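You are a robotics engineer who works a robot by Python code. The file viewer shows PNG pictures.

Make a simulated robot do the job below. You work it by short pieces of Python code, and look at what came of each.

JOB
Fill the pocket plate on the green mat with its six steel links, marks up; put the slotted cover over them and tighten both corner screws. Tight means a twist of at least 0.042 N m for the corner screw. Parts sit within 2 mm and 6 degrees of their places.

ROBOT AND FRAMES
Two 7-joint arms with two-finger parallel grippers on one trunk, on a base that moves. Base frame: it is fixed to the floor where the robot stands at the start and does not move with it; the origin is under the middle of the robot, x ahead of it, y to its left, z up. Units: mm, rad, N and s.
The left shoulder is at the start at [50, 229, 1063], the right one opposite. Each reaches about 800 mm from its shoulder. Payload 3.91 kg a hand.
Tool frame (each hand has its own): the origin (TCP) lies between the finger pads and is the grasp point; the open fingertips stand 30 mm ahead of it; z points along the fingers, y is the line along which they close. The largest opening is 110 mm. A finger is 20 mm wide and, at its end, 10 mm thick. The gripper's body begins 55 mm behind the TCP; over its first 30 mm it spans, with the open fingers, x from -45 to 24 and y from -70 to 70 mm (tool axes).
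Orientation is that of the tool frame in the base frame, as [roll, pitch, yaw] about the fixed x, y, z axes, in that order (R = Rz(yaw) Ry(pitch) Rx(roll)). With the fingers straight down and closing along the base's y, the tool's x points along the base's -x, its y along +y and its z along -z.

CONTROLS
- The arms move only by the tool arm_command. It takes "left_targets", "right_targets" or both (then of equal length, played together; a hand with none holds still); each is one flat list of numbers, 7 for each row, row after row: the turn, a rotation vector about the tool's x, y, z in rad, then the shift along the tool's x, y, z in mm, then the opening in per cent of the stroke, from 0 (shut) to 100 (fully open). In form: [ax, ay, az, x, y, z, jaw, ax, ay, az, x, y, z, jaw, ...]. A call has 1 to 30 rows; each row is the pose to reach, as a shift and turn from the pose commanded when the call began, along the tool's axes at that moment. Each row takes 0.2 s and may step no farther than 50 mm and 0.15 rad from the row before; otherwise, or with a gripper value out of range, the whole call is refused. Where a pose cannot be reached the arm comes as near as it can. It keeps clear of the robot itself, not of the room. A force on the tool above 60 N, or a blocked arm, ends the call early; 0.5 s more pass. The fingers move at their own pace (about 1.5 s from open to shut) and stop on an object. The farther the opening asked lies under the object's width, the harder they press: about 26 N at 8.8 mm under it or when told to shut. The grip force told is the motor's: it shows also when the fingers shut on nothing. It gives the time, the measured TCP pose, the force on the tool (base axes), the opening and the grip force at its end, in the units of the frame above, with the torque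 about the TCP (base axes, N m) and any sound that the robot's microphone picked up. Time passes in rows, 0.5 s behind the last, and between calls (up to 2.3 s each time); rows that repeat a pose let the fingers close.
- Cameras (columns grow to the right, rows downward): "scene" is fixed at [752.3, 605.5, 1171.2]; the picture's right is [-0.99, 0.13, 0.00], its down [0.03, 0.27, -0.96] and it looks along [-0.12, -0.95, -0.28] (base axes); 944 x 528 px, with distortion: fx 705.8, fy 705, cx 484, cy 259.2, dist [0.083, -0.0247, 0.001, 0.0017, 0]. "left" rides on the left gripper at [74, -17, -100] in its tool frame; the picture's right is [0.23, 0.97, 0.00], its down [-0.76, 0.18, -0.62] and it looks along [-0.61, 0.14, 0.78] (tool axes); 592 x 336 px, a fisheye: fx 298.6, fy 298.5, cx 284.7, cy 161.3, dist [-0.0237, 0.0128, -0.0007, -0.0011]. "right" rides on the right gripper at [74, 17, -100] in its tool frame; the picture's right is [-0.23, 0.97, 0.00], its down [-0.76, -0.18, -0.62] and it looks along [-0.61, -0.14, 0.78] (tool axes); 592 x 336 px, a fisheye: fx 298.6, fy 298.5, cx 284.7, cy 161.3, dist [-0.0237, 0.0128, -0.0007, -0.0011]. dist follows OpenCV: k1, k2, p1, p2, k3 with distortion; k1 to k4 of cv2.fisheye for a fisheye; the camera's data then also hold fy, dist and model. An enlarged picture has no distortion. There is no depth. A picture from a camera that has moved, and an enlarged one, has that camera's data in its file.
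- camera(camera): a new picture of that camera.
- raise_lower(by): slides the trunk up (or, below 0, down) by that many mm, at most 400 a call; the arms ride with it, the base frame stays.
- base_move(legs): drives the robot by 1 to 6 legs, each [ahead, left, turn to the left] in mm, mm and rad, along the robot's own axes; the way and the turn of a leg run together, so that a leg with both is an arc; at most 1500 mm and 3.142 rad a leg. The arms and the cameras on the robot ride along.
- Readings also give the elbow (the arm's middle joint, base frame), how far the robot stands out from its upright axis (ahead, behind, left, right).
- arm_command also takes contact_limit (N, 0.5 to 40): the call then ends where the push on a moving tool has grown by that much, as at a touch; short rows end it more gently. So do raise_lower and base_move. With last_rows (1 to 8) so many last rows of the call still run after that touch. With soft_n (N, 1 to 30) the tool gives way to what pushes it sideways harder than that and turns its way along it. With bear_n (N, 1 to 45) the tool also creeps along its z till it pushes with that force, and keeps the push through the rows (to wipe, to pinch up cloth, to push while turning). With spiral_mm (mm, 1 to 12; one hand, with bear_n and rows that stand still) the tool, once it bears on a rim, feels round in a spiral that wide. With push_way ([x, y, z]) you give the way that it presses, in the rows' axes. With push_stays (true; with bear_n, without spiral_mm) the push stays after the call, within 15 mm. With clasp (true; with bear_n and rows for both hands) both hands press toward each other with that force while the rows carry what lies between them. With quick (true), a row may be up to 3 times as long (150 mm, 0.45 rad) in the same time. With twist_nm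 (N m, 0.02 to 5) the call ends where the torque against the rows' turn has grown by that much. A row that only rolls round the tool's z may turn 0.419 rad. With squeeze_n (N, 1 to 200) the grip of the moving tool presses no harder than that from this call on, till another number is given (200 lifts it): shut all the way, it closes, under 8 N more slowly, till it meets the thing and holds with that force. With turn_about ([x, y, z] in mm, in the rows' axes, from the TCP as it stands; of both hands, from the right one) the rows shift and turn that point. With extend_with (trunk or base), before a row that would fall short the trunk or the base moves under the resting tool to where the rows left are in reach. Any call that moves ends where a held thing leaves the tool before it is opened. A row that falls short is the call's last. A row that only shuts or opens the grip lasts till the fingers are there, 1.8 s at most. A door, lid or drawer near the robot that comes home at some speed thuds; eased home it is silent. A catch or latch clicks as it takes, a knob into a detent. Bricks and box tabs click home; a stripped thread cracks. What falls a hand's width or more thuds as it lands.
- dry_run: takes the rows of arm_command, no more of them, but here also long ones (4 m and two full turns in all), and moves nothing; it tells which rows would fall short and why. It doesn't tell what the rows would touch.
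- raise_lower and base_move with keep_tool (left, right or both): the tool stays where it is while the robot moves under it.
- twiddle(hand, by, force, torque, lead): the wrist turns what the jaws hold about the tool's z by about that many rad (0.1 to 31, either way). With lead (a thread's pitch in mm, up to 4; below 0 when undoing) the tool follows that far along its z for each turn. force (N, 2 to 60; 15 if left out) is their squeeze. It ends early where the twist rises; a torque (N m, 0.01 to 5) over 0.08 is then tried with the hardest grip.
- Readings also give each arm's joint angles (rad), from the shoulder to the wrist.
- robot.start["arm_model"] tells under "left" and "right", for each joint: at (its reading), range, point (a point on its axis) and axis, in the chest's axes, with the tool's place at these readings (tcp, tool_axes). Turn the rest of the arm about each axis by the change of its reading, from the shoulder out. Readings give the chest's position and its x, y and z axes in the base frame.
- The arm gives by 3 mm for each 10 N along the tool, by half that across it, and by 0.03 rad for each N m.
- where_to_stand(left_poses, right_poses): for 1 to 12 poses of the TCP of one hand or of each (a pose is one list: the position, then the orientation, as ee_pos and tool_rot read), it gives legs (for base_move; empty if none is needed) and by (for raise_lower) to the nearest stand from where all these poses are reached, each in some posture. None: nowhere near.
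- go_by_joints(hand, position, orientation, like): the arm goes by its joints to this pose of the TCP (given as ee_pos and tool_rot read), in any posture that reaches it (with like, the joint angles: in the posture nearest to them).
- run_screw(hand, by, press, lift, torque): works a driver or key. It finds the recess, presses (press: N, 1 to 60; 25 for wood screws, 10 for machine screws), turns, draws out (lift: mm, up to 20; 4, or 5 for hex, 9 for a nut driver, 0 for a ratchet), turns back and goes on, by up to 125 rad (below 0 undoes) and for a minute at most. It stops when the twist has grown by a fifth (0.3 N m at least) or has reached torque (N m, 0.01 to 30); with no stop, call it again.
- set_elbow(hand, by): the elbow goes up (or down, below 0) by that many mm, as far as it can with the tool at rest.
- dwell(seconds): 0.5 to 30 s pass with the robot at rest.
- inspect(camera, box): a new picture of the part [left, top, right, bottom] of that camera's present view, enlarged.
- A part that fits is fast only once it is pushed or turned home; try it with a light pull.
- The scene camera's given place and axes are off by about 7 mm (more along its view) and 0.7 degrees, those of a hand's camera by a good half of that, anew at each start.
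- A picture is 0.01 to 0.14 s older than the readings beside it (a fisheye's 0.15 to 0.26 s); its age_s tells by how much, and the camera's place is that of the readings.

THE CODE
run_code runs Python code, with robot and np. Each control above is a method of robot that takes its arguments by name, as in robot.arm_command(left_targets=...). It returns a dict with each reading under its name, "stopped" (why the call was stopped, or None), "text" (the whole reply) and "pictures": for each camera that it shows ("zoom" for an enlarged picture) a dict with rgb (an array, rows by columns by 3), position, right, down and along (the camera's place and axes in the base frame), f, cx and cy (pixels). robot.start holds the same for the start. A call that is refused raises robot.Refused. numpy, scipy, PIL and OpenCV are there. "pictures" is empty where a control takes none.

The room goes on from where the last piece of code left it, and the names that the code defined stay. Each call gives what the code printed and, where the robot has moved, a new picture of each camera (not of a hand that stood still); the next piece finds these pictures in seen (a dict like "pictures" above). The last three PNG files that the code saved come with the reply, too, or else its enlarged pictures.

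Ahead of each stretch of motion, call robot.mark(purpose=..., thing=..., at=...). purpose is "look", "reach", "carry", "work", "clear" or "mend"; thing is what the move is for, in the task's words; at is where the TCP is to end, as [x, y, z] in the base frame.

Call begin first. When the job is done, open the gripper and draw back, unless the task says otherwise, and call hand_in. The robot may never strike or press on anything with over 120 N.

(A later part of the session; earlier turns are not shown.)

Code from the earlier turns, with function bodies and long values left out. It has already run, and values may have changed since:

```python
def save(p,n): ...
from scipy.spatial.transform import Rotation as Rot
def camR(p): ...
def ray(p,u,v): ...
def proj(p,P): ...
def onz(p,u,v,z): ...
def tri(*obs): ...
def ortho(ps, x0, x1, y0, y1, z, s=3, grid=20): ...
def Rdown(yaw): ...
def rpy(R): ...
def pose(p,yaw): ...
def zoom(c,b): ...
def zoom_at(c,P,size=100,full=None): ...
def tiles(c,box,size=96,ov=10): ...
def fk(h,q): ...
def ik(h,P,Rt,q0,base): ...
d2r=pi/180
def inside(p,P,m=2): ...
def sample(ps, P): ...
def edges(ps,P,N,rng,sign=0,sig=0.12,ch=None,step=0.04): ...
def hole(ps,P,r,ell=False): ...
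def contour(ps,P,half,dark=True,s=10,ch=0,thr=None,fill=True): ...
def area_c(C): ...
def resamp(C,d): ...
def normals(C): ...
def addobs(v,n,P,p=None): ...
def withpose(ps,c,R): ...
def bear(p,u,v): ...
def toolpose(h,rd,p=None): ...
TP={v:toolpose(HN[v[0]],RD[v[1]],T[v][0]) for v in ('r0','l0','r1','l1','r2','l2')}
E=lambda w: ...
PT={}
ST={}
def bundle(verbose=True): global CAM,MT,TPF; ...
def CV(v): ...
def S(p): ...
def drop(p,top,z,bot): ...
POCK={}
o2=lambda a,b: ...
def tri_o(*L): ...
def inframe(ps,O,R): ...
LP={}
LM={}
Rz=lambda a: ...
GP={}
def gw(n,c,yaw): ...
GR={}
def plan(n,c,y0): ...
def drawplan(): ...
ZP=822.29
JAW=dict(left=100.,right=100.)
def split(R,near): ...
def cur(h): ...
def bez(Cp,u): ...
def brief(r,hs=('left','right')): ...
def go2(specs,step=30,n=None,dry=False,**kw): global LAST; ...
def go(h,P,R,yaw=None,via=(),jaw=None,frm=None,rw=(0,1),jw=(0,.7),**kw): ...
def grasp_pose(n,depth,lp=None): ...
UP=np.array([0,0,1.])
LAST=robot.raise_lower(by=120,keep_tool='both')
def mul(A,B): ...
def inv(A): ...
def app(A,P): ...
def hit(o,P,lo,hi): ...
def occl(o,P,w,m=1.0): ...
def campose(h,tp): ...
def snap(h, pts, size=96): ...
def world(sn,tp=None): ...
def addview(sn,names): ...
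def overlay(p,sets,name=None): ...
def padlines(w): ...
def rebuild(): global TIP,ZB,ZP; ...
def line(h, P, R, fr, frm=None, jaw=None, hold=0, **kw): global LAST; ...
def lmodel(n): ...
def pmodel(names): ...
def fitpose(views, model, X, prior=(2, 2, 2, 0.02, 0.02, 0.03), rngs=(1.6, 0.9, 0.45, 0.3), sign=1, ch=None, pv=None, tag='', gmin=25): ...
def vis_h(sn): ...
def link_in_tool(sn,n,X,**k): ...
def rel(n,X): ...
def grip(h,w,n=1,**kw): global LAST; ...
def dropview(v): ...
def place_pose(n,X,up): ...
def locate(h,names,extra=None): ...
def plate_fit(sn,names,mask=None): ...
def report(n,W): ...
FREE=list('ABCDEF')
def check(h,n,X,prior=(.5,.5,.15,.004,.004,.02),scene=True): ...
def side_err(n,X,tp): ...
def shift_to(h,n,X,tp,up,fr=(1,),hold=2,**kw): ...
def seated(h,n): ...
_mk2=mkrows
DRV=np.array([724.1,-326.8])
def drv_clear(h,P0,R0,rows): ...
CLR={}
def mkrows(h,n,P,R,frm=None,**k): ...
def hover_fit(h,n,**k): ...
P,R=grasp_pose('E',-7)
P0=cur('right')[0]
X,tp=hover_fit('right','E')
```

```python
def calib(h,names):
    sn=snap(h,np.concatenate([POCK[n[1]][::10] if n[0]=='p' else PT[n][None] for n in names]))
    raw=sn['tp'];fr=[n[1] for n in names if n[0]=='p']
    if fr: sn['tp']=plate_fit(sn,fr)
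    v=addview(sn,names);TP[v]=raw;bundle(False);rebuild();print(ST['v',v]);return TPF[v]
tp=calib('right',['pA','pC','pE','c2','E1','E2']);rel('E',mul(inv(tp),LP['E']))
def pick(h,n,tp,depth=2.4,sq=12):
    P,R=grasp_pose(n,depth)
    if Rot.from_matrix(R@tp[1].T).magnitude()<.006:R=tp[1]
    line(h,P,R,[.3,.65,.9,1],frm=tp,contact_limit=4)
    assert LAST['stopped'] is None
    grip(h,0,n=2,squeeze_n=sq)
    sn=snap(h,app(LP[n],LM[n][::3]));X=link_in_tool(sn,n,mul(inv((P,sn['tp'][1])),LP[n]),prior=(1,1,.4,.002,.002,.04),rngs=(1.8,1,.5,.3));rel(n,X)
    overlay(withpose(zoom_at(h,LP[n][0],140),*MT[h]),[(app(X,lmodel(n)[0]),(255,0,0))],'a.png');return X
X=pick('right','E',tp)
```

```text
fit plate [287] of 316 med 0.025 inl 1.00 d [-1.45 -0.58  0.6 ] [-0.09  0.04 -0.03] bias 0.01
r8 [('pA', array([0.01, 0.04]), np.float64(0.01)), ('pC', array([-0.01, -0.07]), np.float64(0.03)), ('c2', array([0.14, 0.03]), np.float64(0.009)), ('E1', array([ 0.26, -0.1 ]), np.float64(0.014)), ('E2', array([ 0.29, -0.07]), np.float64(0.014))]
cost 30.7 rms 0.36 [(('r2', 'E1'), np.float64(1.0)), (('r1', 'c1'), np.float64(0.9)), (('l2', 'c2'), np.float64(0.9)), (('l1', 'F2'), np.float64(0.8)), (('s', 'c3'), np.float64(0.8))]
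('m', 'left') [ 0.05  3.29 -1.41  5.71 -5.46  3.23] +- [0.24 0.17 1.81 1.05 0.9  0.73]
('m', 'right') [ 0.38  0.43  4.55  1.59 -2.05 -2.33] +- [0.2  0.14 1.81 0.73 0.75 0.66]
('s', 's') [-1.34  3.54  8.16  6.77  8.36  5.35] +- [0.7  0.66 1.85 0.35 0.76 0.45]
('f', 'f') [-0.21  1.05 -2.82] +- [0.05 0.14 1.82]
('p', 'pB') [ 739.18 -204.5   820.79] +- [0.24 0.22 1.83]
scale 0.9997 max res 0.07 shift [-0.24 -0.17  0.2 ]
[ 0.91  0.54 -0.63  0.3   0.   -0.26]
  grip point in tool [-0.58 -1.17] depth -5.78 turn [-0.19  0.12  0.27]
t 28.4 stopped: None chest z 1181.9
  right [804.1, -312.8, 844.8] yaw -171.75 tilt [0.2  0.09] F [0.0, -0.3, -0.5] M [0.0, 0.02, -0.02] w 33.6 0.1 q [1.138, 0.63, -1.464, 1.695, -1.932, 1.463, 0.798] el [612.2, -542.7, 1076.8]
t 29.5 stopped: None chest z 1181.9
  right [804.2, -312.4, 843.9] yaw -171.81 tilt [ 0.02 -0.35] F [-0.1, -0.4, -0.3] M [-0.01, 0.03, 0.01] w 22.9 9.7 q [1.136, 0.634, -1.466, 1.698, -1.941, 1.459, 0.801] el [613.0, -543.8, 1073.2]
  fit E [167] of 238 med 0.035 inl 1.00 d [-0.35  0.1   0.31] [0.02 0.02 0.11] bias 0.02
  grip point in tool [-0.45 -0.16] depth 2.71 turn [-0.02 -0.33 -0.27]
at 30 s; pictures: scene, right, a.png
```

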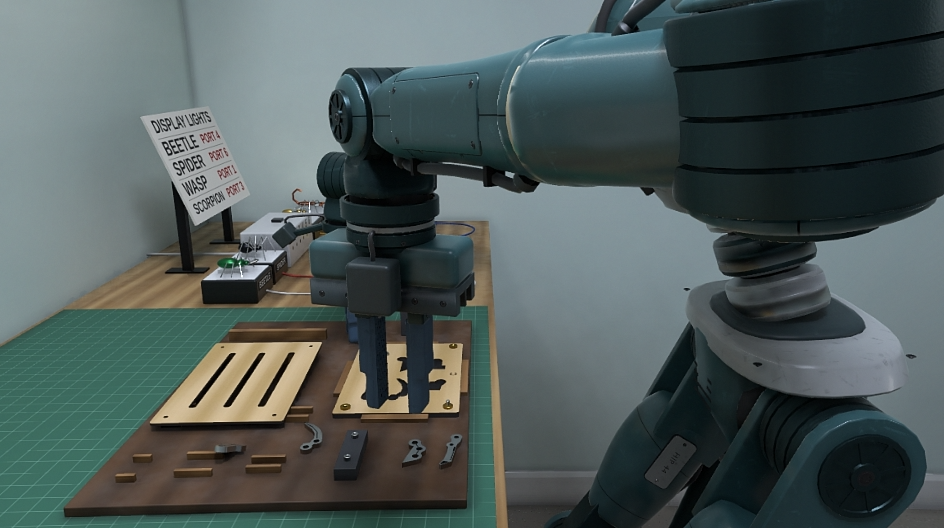

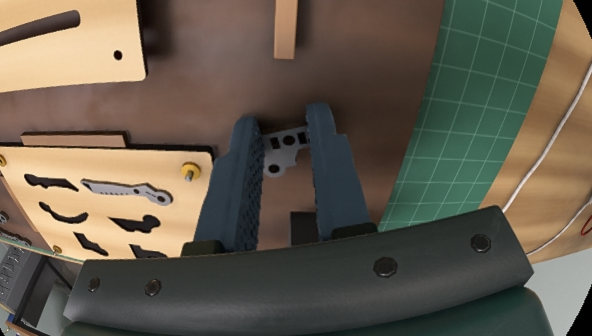

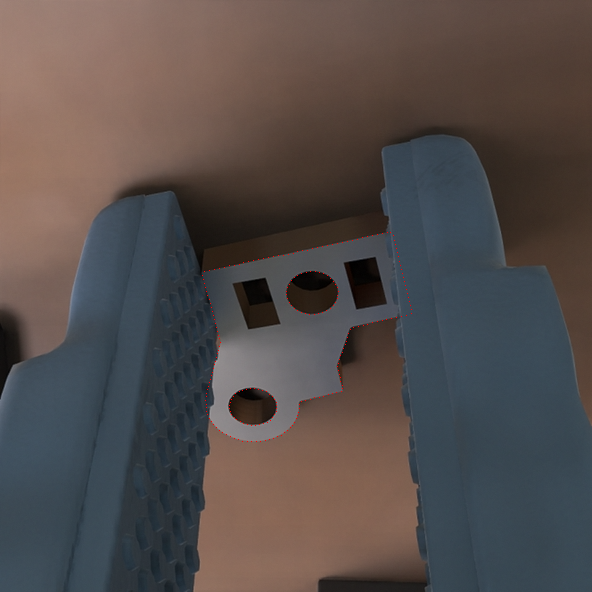

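```python
P,R=place_pose('E',X,6);P0=cur('right')[0]
robot.mark(purpose='carry',thing='stepped steel link',at=place_pose('E',X,1.8)[0].tolist())
go('right',P,R,yaw=-99*d2r,via=[P0+UP*70,[810,-190,885],P+UP*50],rw=(.1,.85),step=25);print(CLR)
X,tp=check('right','E',X,prior=(.5,.5,.25,.01,.01,.02))
```

```text
t 33.0 stopped: None chest z 1181.9
  right [714.3, -128.9, 854.3] yaw -99.90 tilt [0.55 0.17] F [1.1, 0.5, -0.2] M [-0.05, -0.01, 0.02] w 22.9 10.5 q [1.196, 0.206, -1.641, 1.805, -1.958, 1.508, 0.099] el [675.0, -427.5, 1067.7]
{'right': np.float64(22.751449127228767)}
  fit E [128] of 238 med 0.008 inl 1.00 d [ 0.08 -0.01  0.05] [-0.09  0.23  0.06] bias 0.02
  grip point in tool [-0.37 -0.15] depth 2.71 turn [-0.07 -0.57 -0.33]
  fit plate [239] of 496 med 0.026 inl 0.98 d [-1.46 -0.13  0.19] [-0.09 -0.07  0.06] bias 0.03
  link E off [ 0.68 -1.03  7.08] rot [-0.    0.35 -0.01] max side err 1.22 bottom above plate 3.98..4.18
at 33 s; pictures: scene, right, a.png, b.png
```

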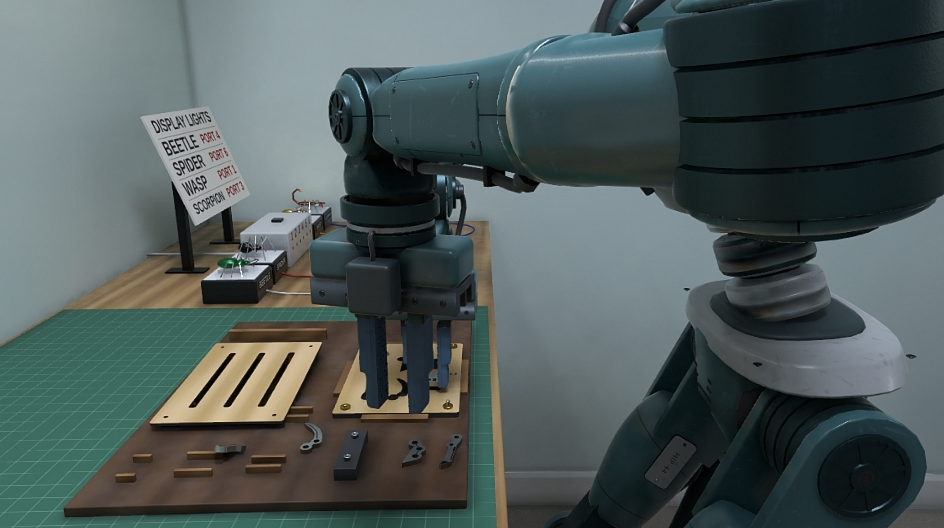

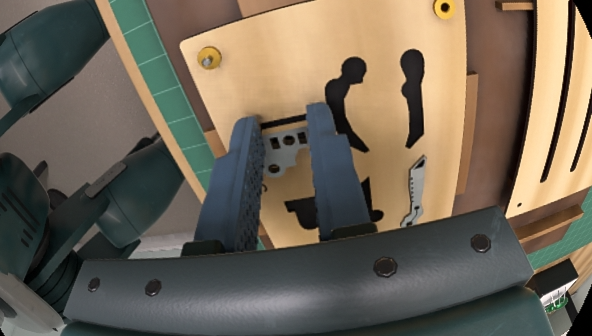

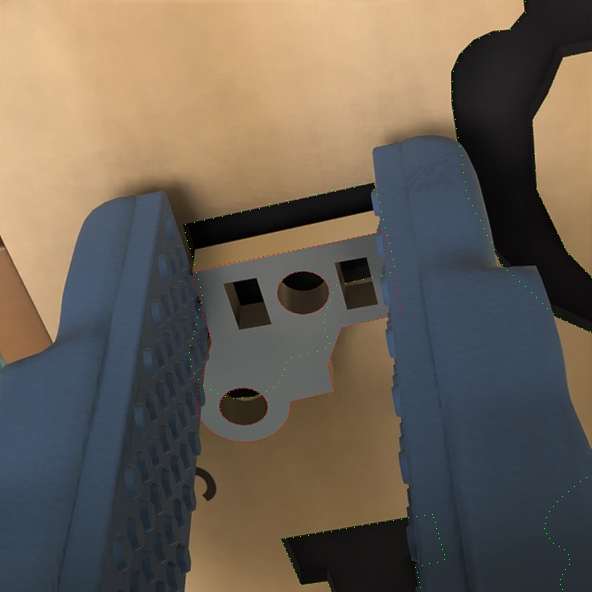

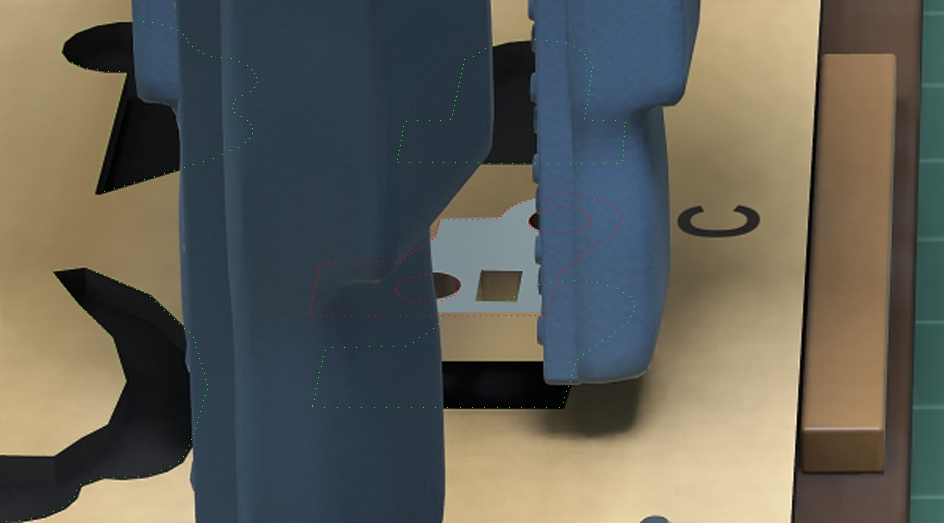

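```python
def height(n,X,tp): 
    B=app(mul(tp,X),LM[n]-5*UP);return B[:,2].max()-ZP
shift_to('right','E',X,tp,2.6,fr=(.4,.75,1),hold=2)
X,tp=check('right','E',X,prior=(.5,.5,.25,.01,.01,.02))
```

```text
t 34.1 stopped: None chest z 1181.9
  right [713.5, -127.3, 850.5] yaw -99.90 tilt [0.55 0.17] F [0.1, 0.5, -0.4] M [0.02, -0.01, -0.02] w 22.9 9.9 q [1.189, 0.201, -1.648, 1.798, -1.967, 1.503, 0.101] el [673.5, -427.5, 1064.6]
  fit E [134] of 238 med 0.002 inl 1.00 d [-0.02  0.    0.  ] [ 0.02 -0.2  -0.13] bias 0.02
  grip point in tool [-0.39 -0.13] depth 2.75 turn [-0.08 -0.37 -0.2 ]
  fit plate [213] of 496 med 0.026 inl 1.00 d [-0.73  0.34  0.38] [-0.06 -0.07  0.02] bias 0.03
  link E off [-0.38  0.26  2.77] rot [ 0.17  0.29 -0.13] max side err 0.53 bottom above plate -0.32..-0.16
at 34 s; pictures: scene, right, a.png, b.png
```

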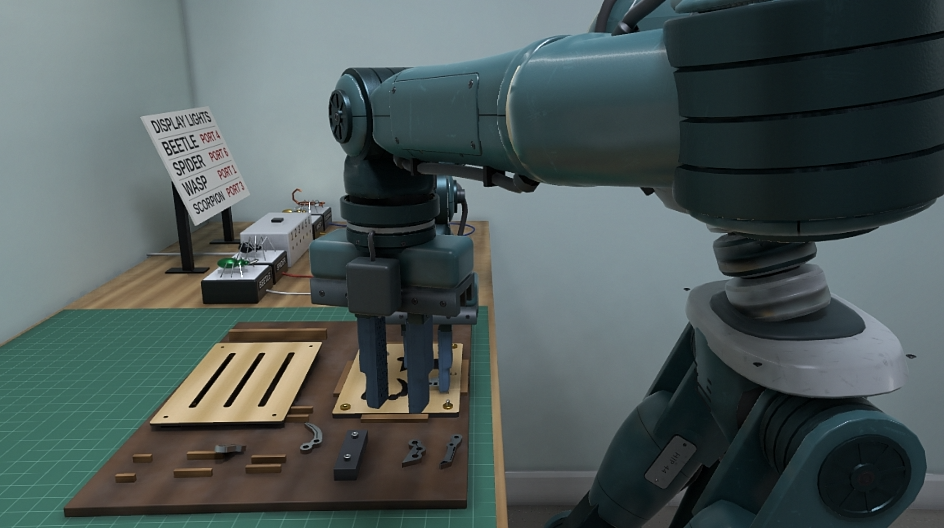

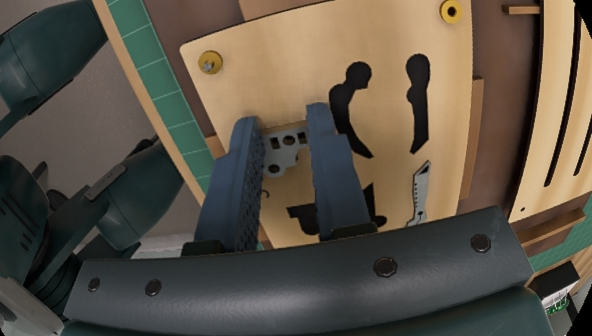

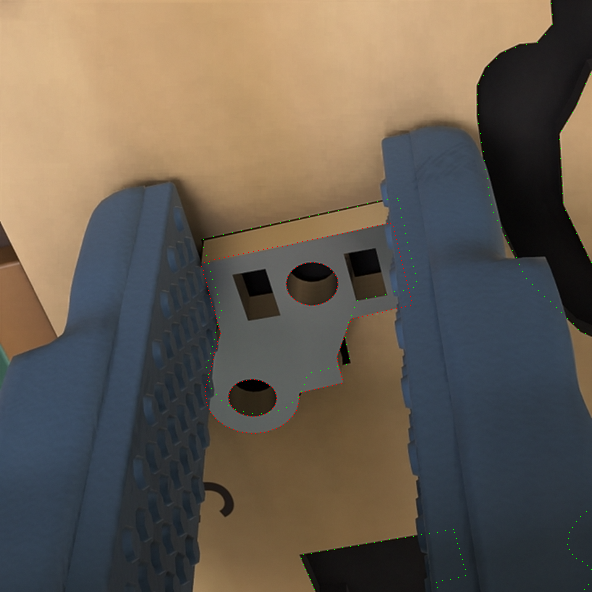

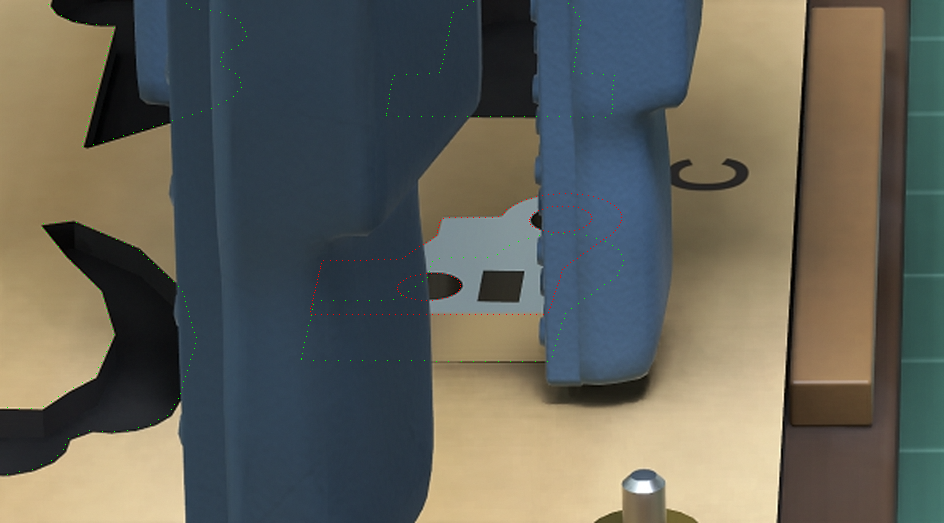

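```python
shift_to('right','E',X,tp,1.4,fr=(.55,1),hold=2)
X,tp=check('right','E',X,prior=(.5,.5,.25,.01,.01,.02),scene=False)
if height('E',X,tp)<-.9:
    robot.mark(purpose='clear',thing='stepped steel link',at=cur('right')[0].tolist())
    grip('right',31,n=2);tp=seated('right','E');FREE.remove('E')
```

```text
t 35.0 stopped: None chest z 1181.9
  right [714.0, -126.5, 847.8] yaw -99.90 tilt [0.55 0.17] F [0.0, 0.6, 0.4] M [-0.03, -0.02, -0.01] w 22.9 10.0 q [1.187, 0.201, -1.649, 1.796, -1.969, 1.499, 0.099] el [673.0, -425.2, 1066.6]
  fit E [136] of 238 med 0.003 inl 1.00 d [0.   0.   0.01] [ 0.03 -0.05 -0.  ] bias 0.02
  grip point in tool [-0.39 -0.13] depth 2.77 turn [-0.06 -0.31 -0.2 ]
  fit plate [209] of 496 med 0.023 inl 1.00 d [-1.02  0.36  0.03] [-0.05 -0.02  0.01] bias 0.03
  link E off [-0.26  0.06  1.35] rot [ 0.24  0.27 -0.15] max side err 0.34 bottom above plate -1.73..-1.57
t 35.8 stopped: None chest z 1181.9
  right [713.9, -126.4, 847.8] yaw -99.90 tilt [0.55 0.17] F [1.0, -0.4, 0.9] M [-0.04, -0.03, -0.01] w 30.7 0.0 q [1.187, 0.201, -1.649, 1.796, -1.969, 1.499, 0.101] el [673.0, -425.2, 1066.6]
  fit plate [212] of 496 med 0.025 inl 1.00 d [-1.05  0.31  0.06] [-0.04 -0.02 -0.03] bias 0.03
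  fit E [238] of 238 med 0.005 inl 1.00 d [ 0.12  0.33 -0.02] [ 0.24  0.06 -0.15] bias 0.02
  link E off [-0.27  0.22 -0.02] rot [ 0.02  0.24 -0.15] max side err 0.41 bottom above plate -3.09..-2.96
at 36 s; pictures: scene, right, a.png
```

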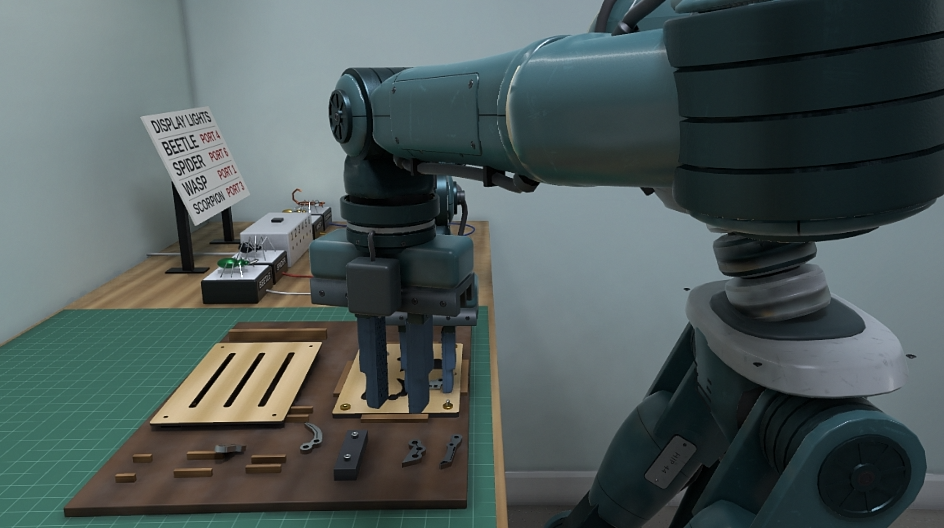

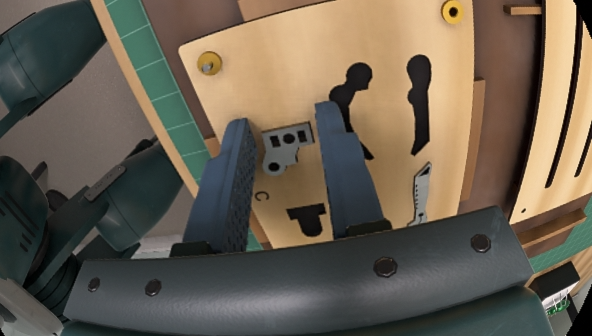

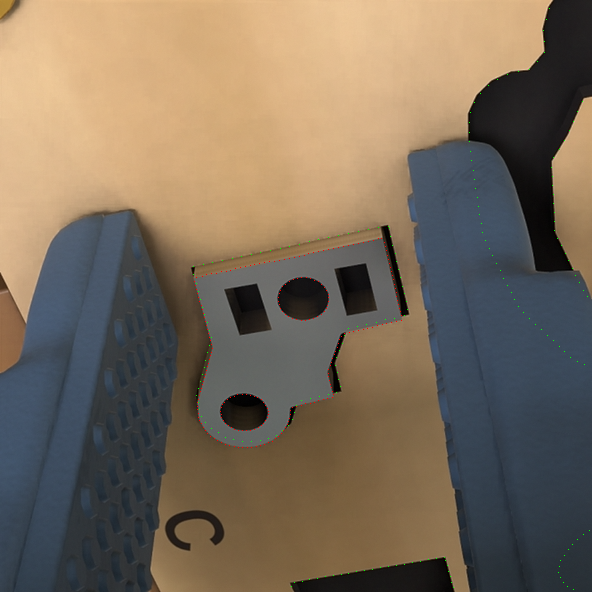

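```python
_mk3=mkrows
def mkrows(h,n,P,R,delay=0,**k):
    j0=JAW[h];rows,*o=_mk3(h,max(n-delay,3),P,R,**k)
    return (np.r_[np.tile([0,0,0,0,0,0,j0],(n-len(rows),1)),rows] if n>len(rows) else rows,*o)
P0=cur('right')[0];P,R=grasp_pose('B',-8)
sp=dict(right=dict(P=[900,-320,925],R=Rdown(-187*d2r),yaw=-187*d2r,via=[P0+UP*90,[850,-200,925]],jaw=110,jw=(.25,1),rw=(.15,1)),left=dict(P=P,R=R,yaw=67*d2r,via=[P+UP*70],delay=7))
go2(sp,dry=True);print(CLR)
robot.mark(purpose='reach',thing='three-hole steel link',at=grasp_pose('B',2.4)[0].tolist())
go2(sp)
X,tp=hover_fit('left','B')
```

```text
18 [(np.float64(23.877612211919388), np.float64(0.13756318785848937)), (np.float64(25.91732791811237), np.float64(0.000850584818592126))] every row is in reach
{'right': np.float64(95.61853359876092), 'left': np.float64(208.60177980405692)}
t 39.5 stopped: None chest z 1182.4
  right [900.0, -319.5, 927.3] yaw -186.99 tilt [0.04 0.17] F [0.8, -0.2, -0.1] M [0.03, 0.04, -0.02] w 110.1 0.1 q [1.312, 0.456, -1.361, 1.312, -1.817, 1.602, 0.827] el [660.3, -501.3, 1112.7]
  left [735.4, 3.7, 855.2] yaw 66.84 tilt [ 0.   -0.29] F [-0.1, -0.8, 0.6] M [-0.01, 0.0, -0.01] w 22.7 0.1 q [1.243, 0.831, -1.695, 2.135, -1.965, 1.386, -0.496] el [691.1, 291.0, 1107.3]
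  fit B [290] of 290 med 0.037 inl 1.00 d [-0.88  0.76  0.14] [ 0.03 -0.02  0.1 ] bias 0.02
  grip point in tool [-0.76  2.03] depth -8.33 turn [-0.27  0.09 -0.04]
at 40 s; pictures: scene, right, left, a.png
```

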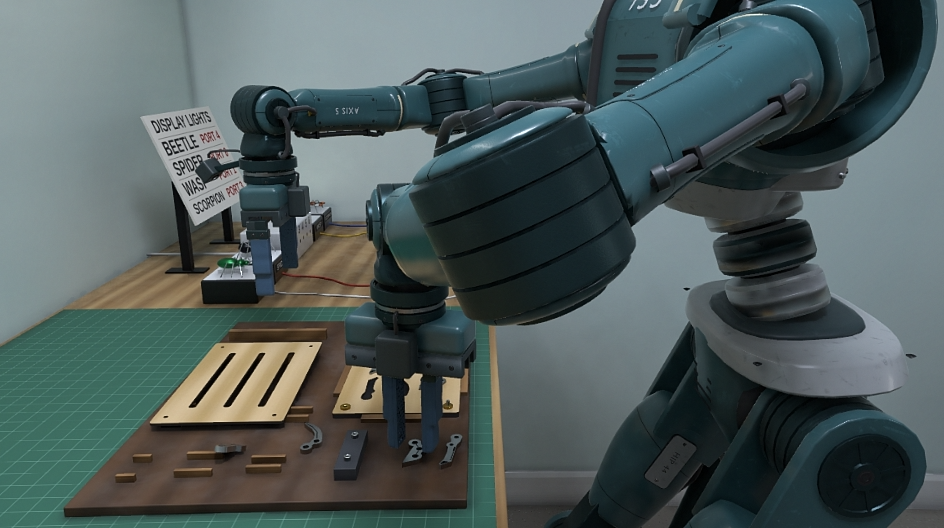

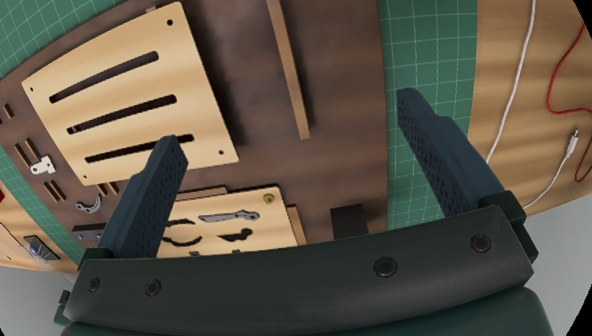

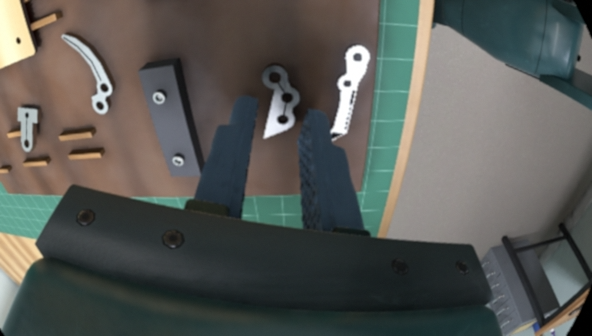

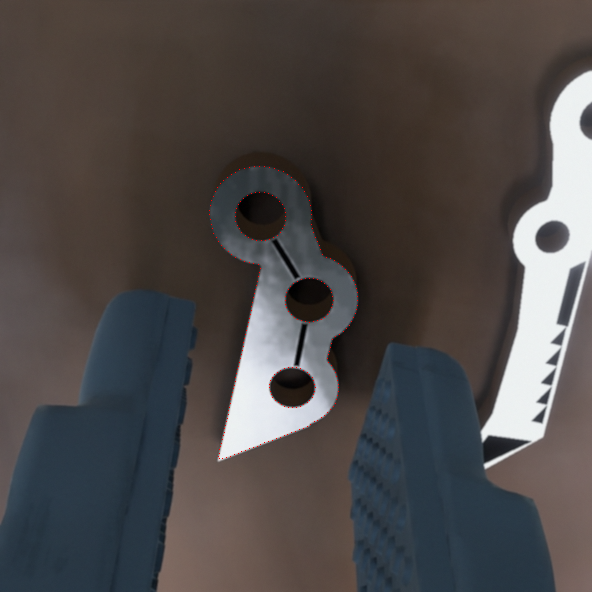

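```python
def calib(h,names,tp0=None):
    sn=snap(h,np.concatenate([POCK[n[1]][::10] if n[0]=='p' else PT[n][None] for n in names]))
    raw=sn['tp'];fr=[n[1] for n in names if n[0]=='p']
    if tp0 is not None: sn['tp']=tp0
    elif fr: sn['tp']=plate_fit(sn,fr)
    v=addview(sn,names);TP[v]=raw;bundle(False);rebuild();print(ST['v',v]);return TPF[v]
tp=calib('left',['A1','A2','B1','B2','B3','C1','C2','D1','D2','c1'],tp);rel('B',mul(inv(tp),LP['B']))
ZS=withpose(zoom('left',[120,70,220,180]),*campose('left',tp));save(ZS,'b.png')
X=pick('left','B',tp)
```

```text
l9 [('A1', array([-0.08,  0.02]), np.float64(0.019)), ('A2', array([-0.07,  0.03]), np.float64(0.017)), ('B1', array([-0.04, -0.  ]), np.float64(0.02)), ('B2', array([-0.03, -0.01]), np.float64(0.018)), ('B3', array([0.01, 0.02]), np.float64(0.02)), ('C1', array([ 0.18, -0.13]), np.float64(0.018)), ('C2', array([ 0.17, -0.11]), np.float64(0.014)), ('D1', array([ 0.35, -0.15]), np.float64(0.102)), ('D2', array([ 0.28, -0.18]), np.float64(0.063)), ('c1', array([ 0.16, -0.2 ]), np.float64(0.014))]
cost 33.8 rms 0.36 [(('r2', 'E1'), np.float64(1.1)), (('r1', 'c1'), np.float64(1.1)), (('l2', 'c2'), np.float64(1.0)), (('l2', 'c4'), np.float64(0.9)), (('l1', 'F2'), np.float64(0.8))]
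('m', 'left') [ 0.06  3.25 -1.37  5.87 -5.28  3.25] +- [0.22 0.16 1.81 0.89 0.84 0.68]
('m', 'right') [ 0.41  0.4   4.59  1.64 -1.8  -2.57] +- [0.19 0.14 1.81 0.71 0.74 0.65]
('s', 's') [-1.77  3.58  8.16  6.75  7.99  5.21] +- [0.67 0.63 1.84 0.32 0.74 0.41]
('f', 'f') [-0.21  1.07 -2.72] +- [0.05 0.13 1.82]
('p', 'pB') [ 739.06 -204.42  820.79] +- [0.23 0.21 1.82]
scale 0.9999 max res 0.07 shift [-0.15  0.09 -0.  ]
[ 0.71 -0.54 -0.33 -0.07  0.12 -0.53]
  grip point in tool [-0.61  2.  ] depth -8.05 turn [-0.27  0.11  0.01]
t 40.6 stopped: None chest z 1182.4
  left [734.9, 7.6, 844.9] yaw 66.84 tilt [ 0.   -0.29] F [0.4, 0.1, 1.1] M [-0.02, 0.03, 0.04] w 22.7 0.0 q [1.22, 0.833, -1.709, 2.124, -1.991, 1.367, -0.499] el [686.2, 296.1, 1102.3]
t 41.8 stopped: None chest z 1182.4
  left [735.0, 7.6, 844.9] yaw 66.84 tilt [ 0.   -0.29] F [0.1, -0.9, 0.9] M [0.02, 0.02, -0.02] w 13.0 11.3 q [1.22, 0.834, -1.709, 2.124, -1.991, 1.367, -0.499] el [688.8, 295.5, 1106.3]
  fit B [225] of 290 med 0.033 inl 1.00 d [-0.32 -1.08 -0.06] [ 0.02 -0.02  0.12] bias 0.02
  grip point in tool [1.18 0.01] depth 2.35 turn [-0.26  0.1  -0.09]
at 42 s; pictures: scene, left, b.png, a.png
```

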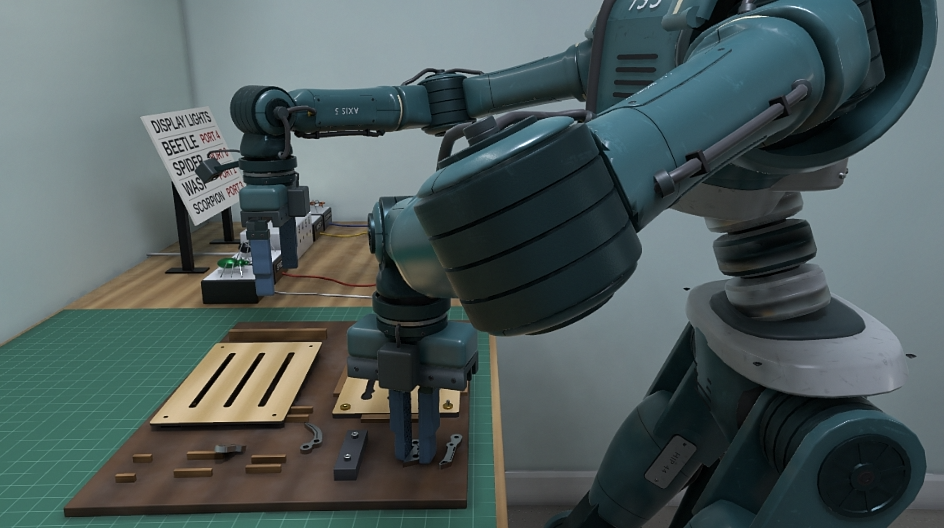

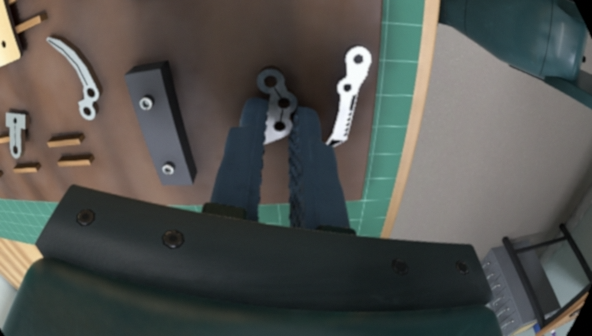

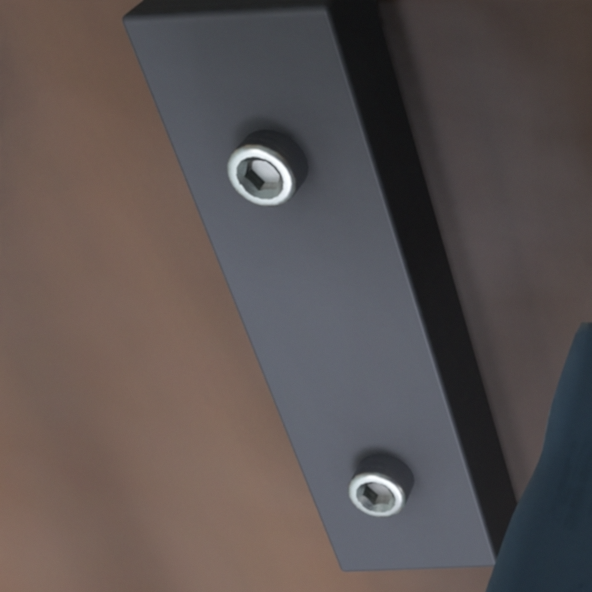

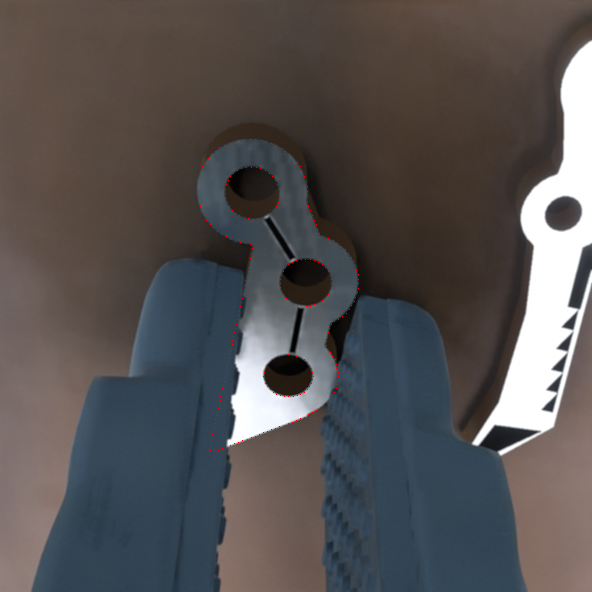

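```python
def rect(a,b,m=5,d=.3):
    P=[];N=[]
    for sg in (1,-1):
        t=np.arange(-b+m,b-m,d);P.append(np.c_[0*t+sg*a,t,0*t]);N.append(np.tile([-sg,0,0.],(len(t),1)))
        t=np.arange(-a+m,a-m,d);P.append(np.c_[t,0*t+sg*b,0*t]);N.append(np.tile([0,-sg,0.],(len(t),1)))
    return np.concatenate(P),np.concatenate(N)
def plate_pose():
    d=PT['n1']-PT['n2'];c=(PT['n1']+PT['n2'])/2;return np.r_[c[:2],ZP],Rz(np.arctan2(d[1],d[0])-np.arctan2(166,110))
PL=plate_pose();print(PL[0],np.linalg.norm(PT['n1']-PT['n2']),Rot.from_matrix(PL[1]).as_rotvec()/d2r)
Pr,Nr=rect(67,95,d=2)
for v in ('s','r1','r2','l1','l2'):
    t,g,ok=edges(CV(v),app(PL,Pr),Nr@PL[1].T,1.5,1);ok&=g>60
    print(v,[round(float(np.median(t[ok&(Nr@n_>.5)])),2) if (ok&(Nr@n_>.5)).sum()>5 else None for n_ in ([-1,0,0],[1,0,0],[0,-1,0],[0,1,0])])
def pmodel(names):
    PL=plate_pose()
    return np.concatenate([POCK[n][::4] for n in names]+[app(PL,Pr)]),np.concatenate([normals(POCK[n])[::4] for n in names]+[Nr@PL[1].T])
def locate(h,names,extra=None):
    return snap(h,np.concatenate([pmodel(names)[0][::3]]+([extra] if extra is not None else [])))
P,R=place_pose('B',X,6);P0=cur('left')[0]
go('left',P,R,yaw=83*d2r,via=[P0+UP*60,P+UP*50],rw=(.1,.85),step=28,dry=True);print(CLR)
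```

```text
[ 741.1  -172.45  820.79] 199.37169722077064 [ 0.    0.   -7.31]
s [-0.06, -0.14, -0.1, -0.26]
r1 [-0.1, -0.14, -0.1, -0.14]
r2 [-0.06, None, -0.1, -0.18]
l1 [-0.22, -0.22, -0.22, -0.26]
l2 [-0.1, None, -0.1, -0.34]
14 [(np.float64(26.402907468248344), np.float64(0.04074312149442561))] every row is in reach
{'right': np.float64(95.61853359876092), 'left': np.float64(13.141007621109424)}
at 42 s; pictures: scene
```

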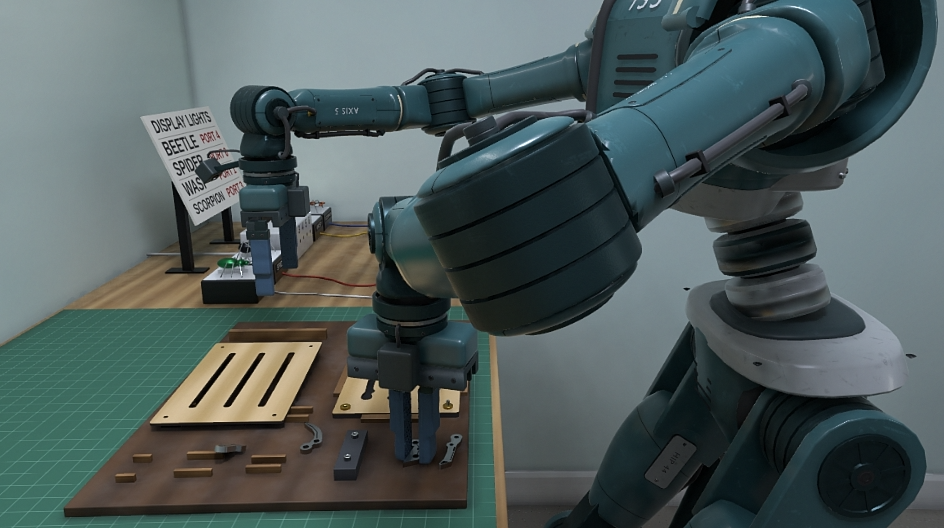

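```python
Pr,Nr=rect(67.1,95.15,d=2)
z=S(zoom('scene',[120,130,400,300]));tpR=cur('right')
Rs=tpR[1]@np.array([[0,0,-1],[1,0,0],[0,-1,0.]]).T
ims=[]
for y in (17,0):
    ims.append(ortho(inframe([z],app(tpR,[0,y,0]),Rs),-35,175,-65,115,0,3.4,10))
save(np.hstack(ims),'a.png')
```

```text
at 42 s; pictures: a.png
```

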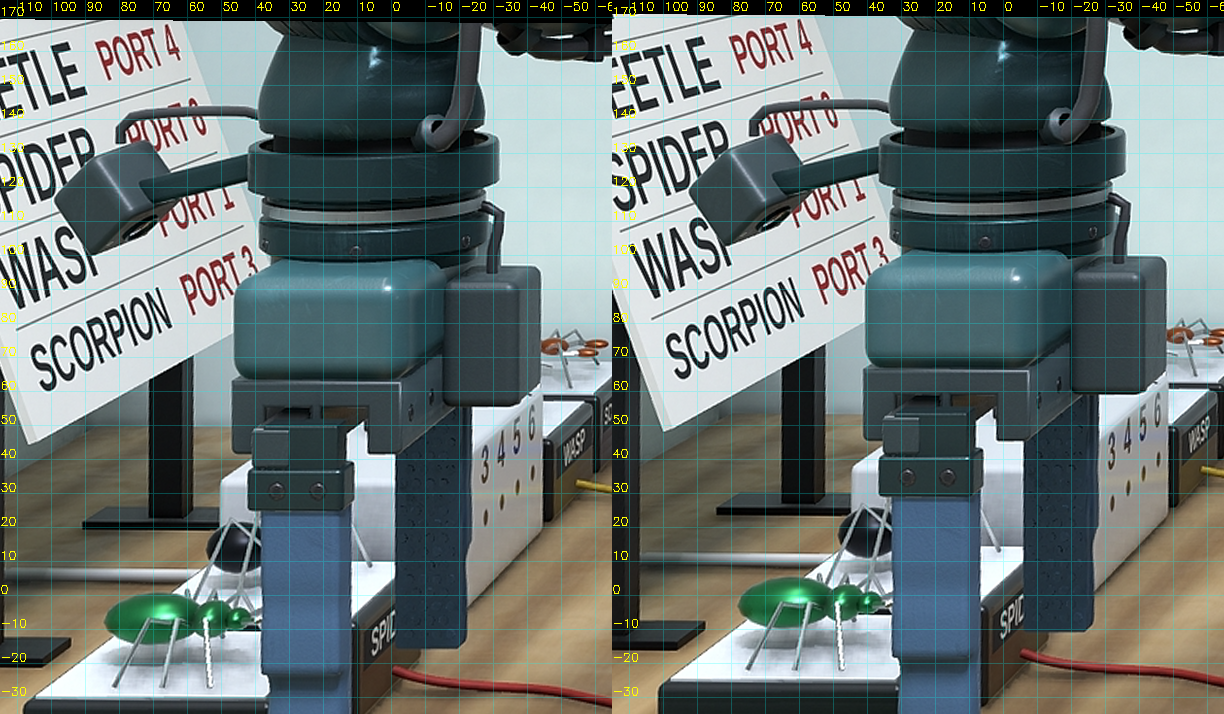

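```python
def drv_clear(h,P0,R0,rows):
    if DRV is None:return 999
    zs=np.arange(860,950,4.);D=np.c_[np.tile(DRV,(len(zs),1)),zs];best=1e9;sg=1 if h=='right' else -1
    boxes=[([-25,-73,-105],[25,73,-45]),([-46,-20,-115],[0,20,-53]),([-38,-38,-230],[38,38,-100]),([55,17*sg-20,-160],[99,17*sg+20,-95]),([-12,-40,-55],[12,40,30])]
    for r in rows:
        q=(D-(P0+R0@r[3:6]))@(R0@E(r[:3]))
        for lo,hi in boxes:best=min(best,np.linalg.norm(np.maximum(0,np.maximum(lo-q,q-hi)),axis=1).min()-12)
    return best
robot.mark(purpose='carry',thing='three-hole steel link',at=place_pose('B',X,1.2)[0].tolist())
go('left',P,R,yaw=83*d2r,via=[P0+UP*60,P+UP*50],rw=(.1,.85),step=28)
PRI=(.5,.5,.25,.01,.01,.02)
X,tp=check('left','B',X,prior=PRI)
```

```text
t 44.7 stopped: None chest z 1182.9
  left [737.7, -199.1, 854.3] yaw 82.37 tilt [-0.09 -0.25] F [0.1, -0.1, -0.4] M [0.01, 0.02, -0.02] w 13.1 11.1 q [1.227, 0.157, -1.646, 1.672, -1.925, 1.482, -0.037] el [745.2, 100.6, 1079.2]
  fit B [167] of 290 med 0.027 inl 0.93 d [ 0.07 -0.08  0.  ] [ 0.17 -0.28 -0.08] bias 0.01
  grip point in tool [ 1.22 -0.1 ] depth 2.37 turn [-0.06 -0.17 -0.  ]
  fit plate [244] of 717 med 0.021 inl 1.00 d [ 0.12  0.09 -0.21] [-0.04  0.05 -0.03] bias -0.00
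  link B off [ 0.04 -2.92  6.55] rot [ 0.1  -0.2  -0.25] max side err 2.96 bottom above plate 3.50..3.61
at 45 s; pictures: scene, left, a.png, b.png
```

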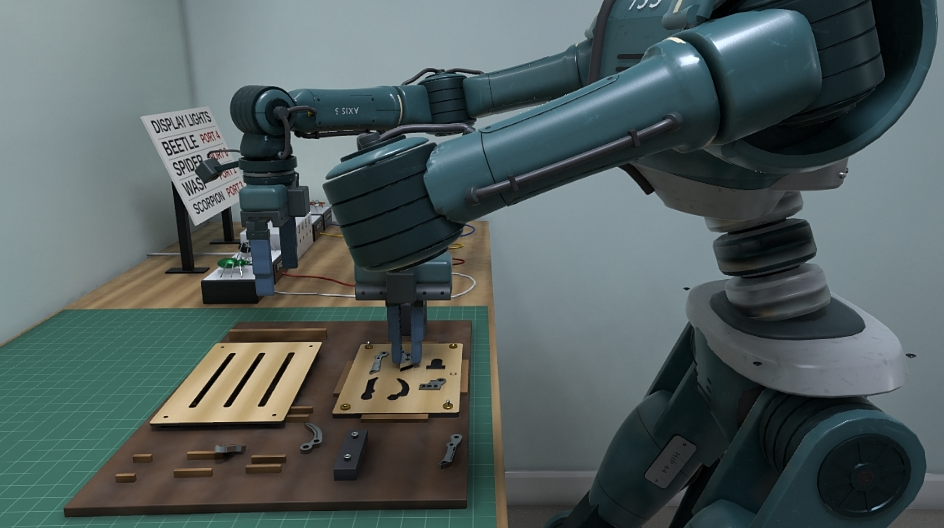

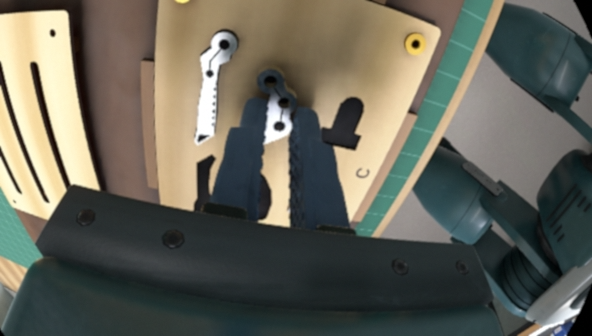

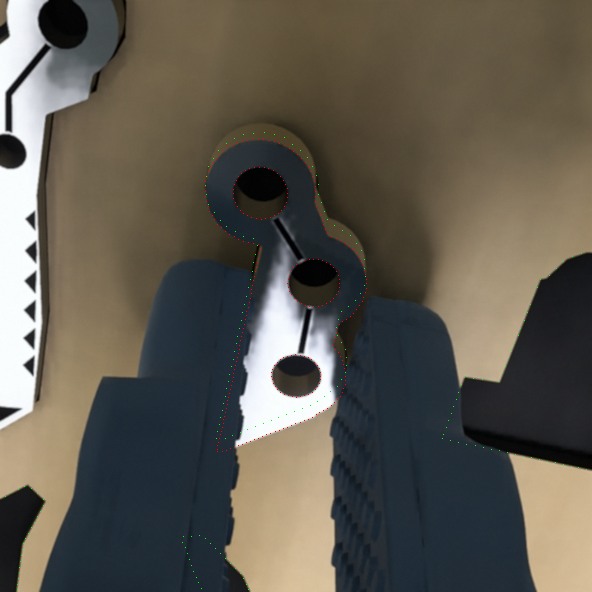

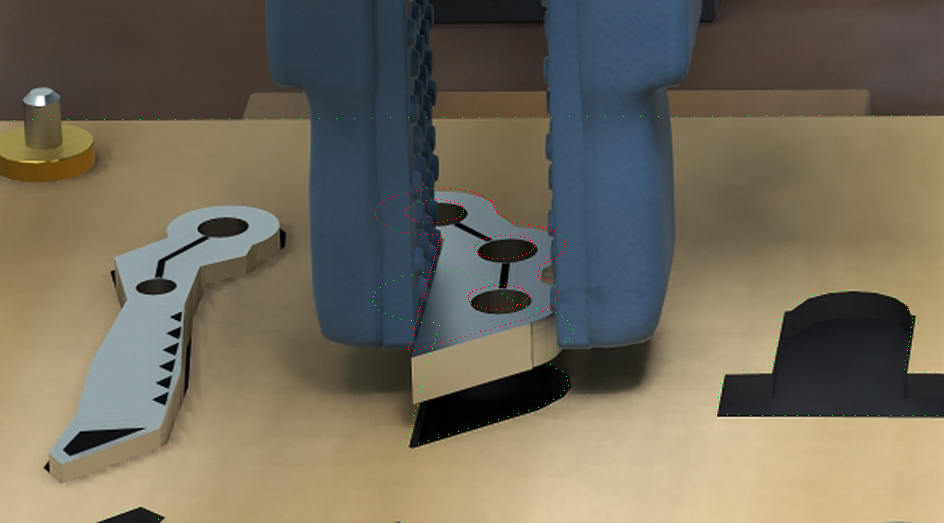

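```python
def shift_to(h,n,X,tp,up,fr=(1,),hold=2,gain=1.,**kw):
    W=mul(tp,X);dy=-Rot.from_matrix(W[1]@GP[n][1].T).as_rotvec()[2]
    if abs(dy)<.005:dy=0
    G=GP[n][0]+UP*up;G[:2]=W[0][:2]+np.asarray(gain)*(G-W[0])[:2];print('  asked',G-W[0],round(dy/d2r,2))
    P,R=mul((G,Rz(dy)@W[1]),inv(X));return line(h,P,R,fr,frm=tp,hold=hold,**kw)
shift_to('left','B',X,tp,3.7,fr=(.4,.75,1),gain=.62)
X,tp=check('left','B',X,prior=PRI)
```

```text
asked [-0.03  1.81 -2.85] 0.0
t 45.8 stopped: None chest z 1182.9
  left [737.3, -197.3, 850.7] yaw 82.37 tilt [-0.03 -0.26] F [-0.4, 0.0, -0.3] M [0.0, 0.0, -0.02] w 13.1 12.1 q [1.223, 0.164, -1.649, 1.674, -1.93, 1.475, -0.038] el [745.5, 103.0, 1076.5]
  fit B [171] of 290 med 0.021 inl 0.92 d [-0.    0.01 -0.01] [ 0.04 -0.22  0.02] bias 0.00
  grip point in tool [ 1.21 -0.09] depth 2.36 turn [ 0.13 -0.3  -0.03]
  fit plate [244] of 717 med 0.026 inl 1.00 d [0.8  0.01 0.03] [ 0.   -0.01 -0.03] bias -0.01
  link B off [ 0.33 -0.51  3.07] rot [ 0.24 -0.42 -0.25] max side err 0.70 bottom above plate -0.02..0.22
at 46 s; pictures: scene, left, a.png, b.png
```

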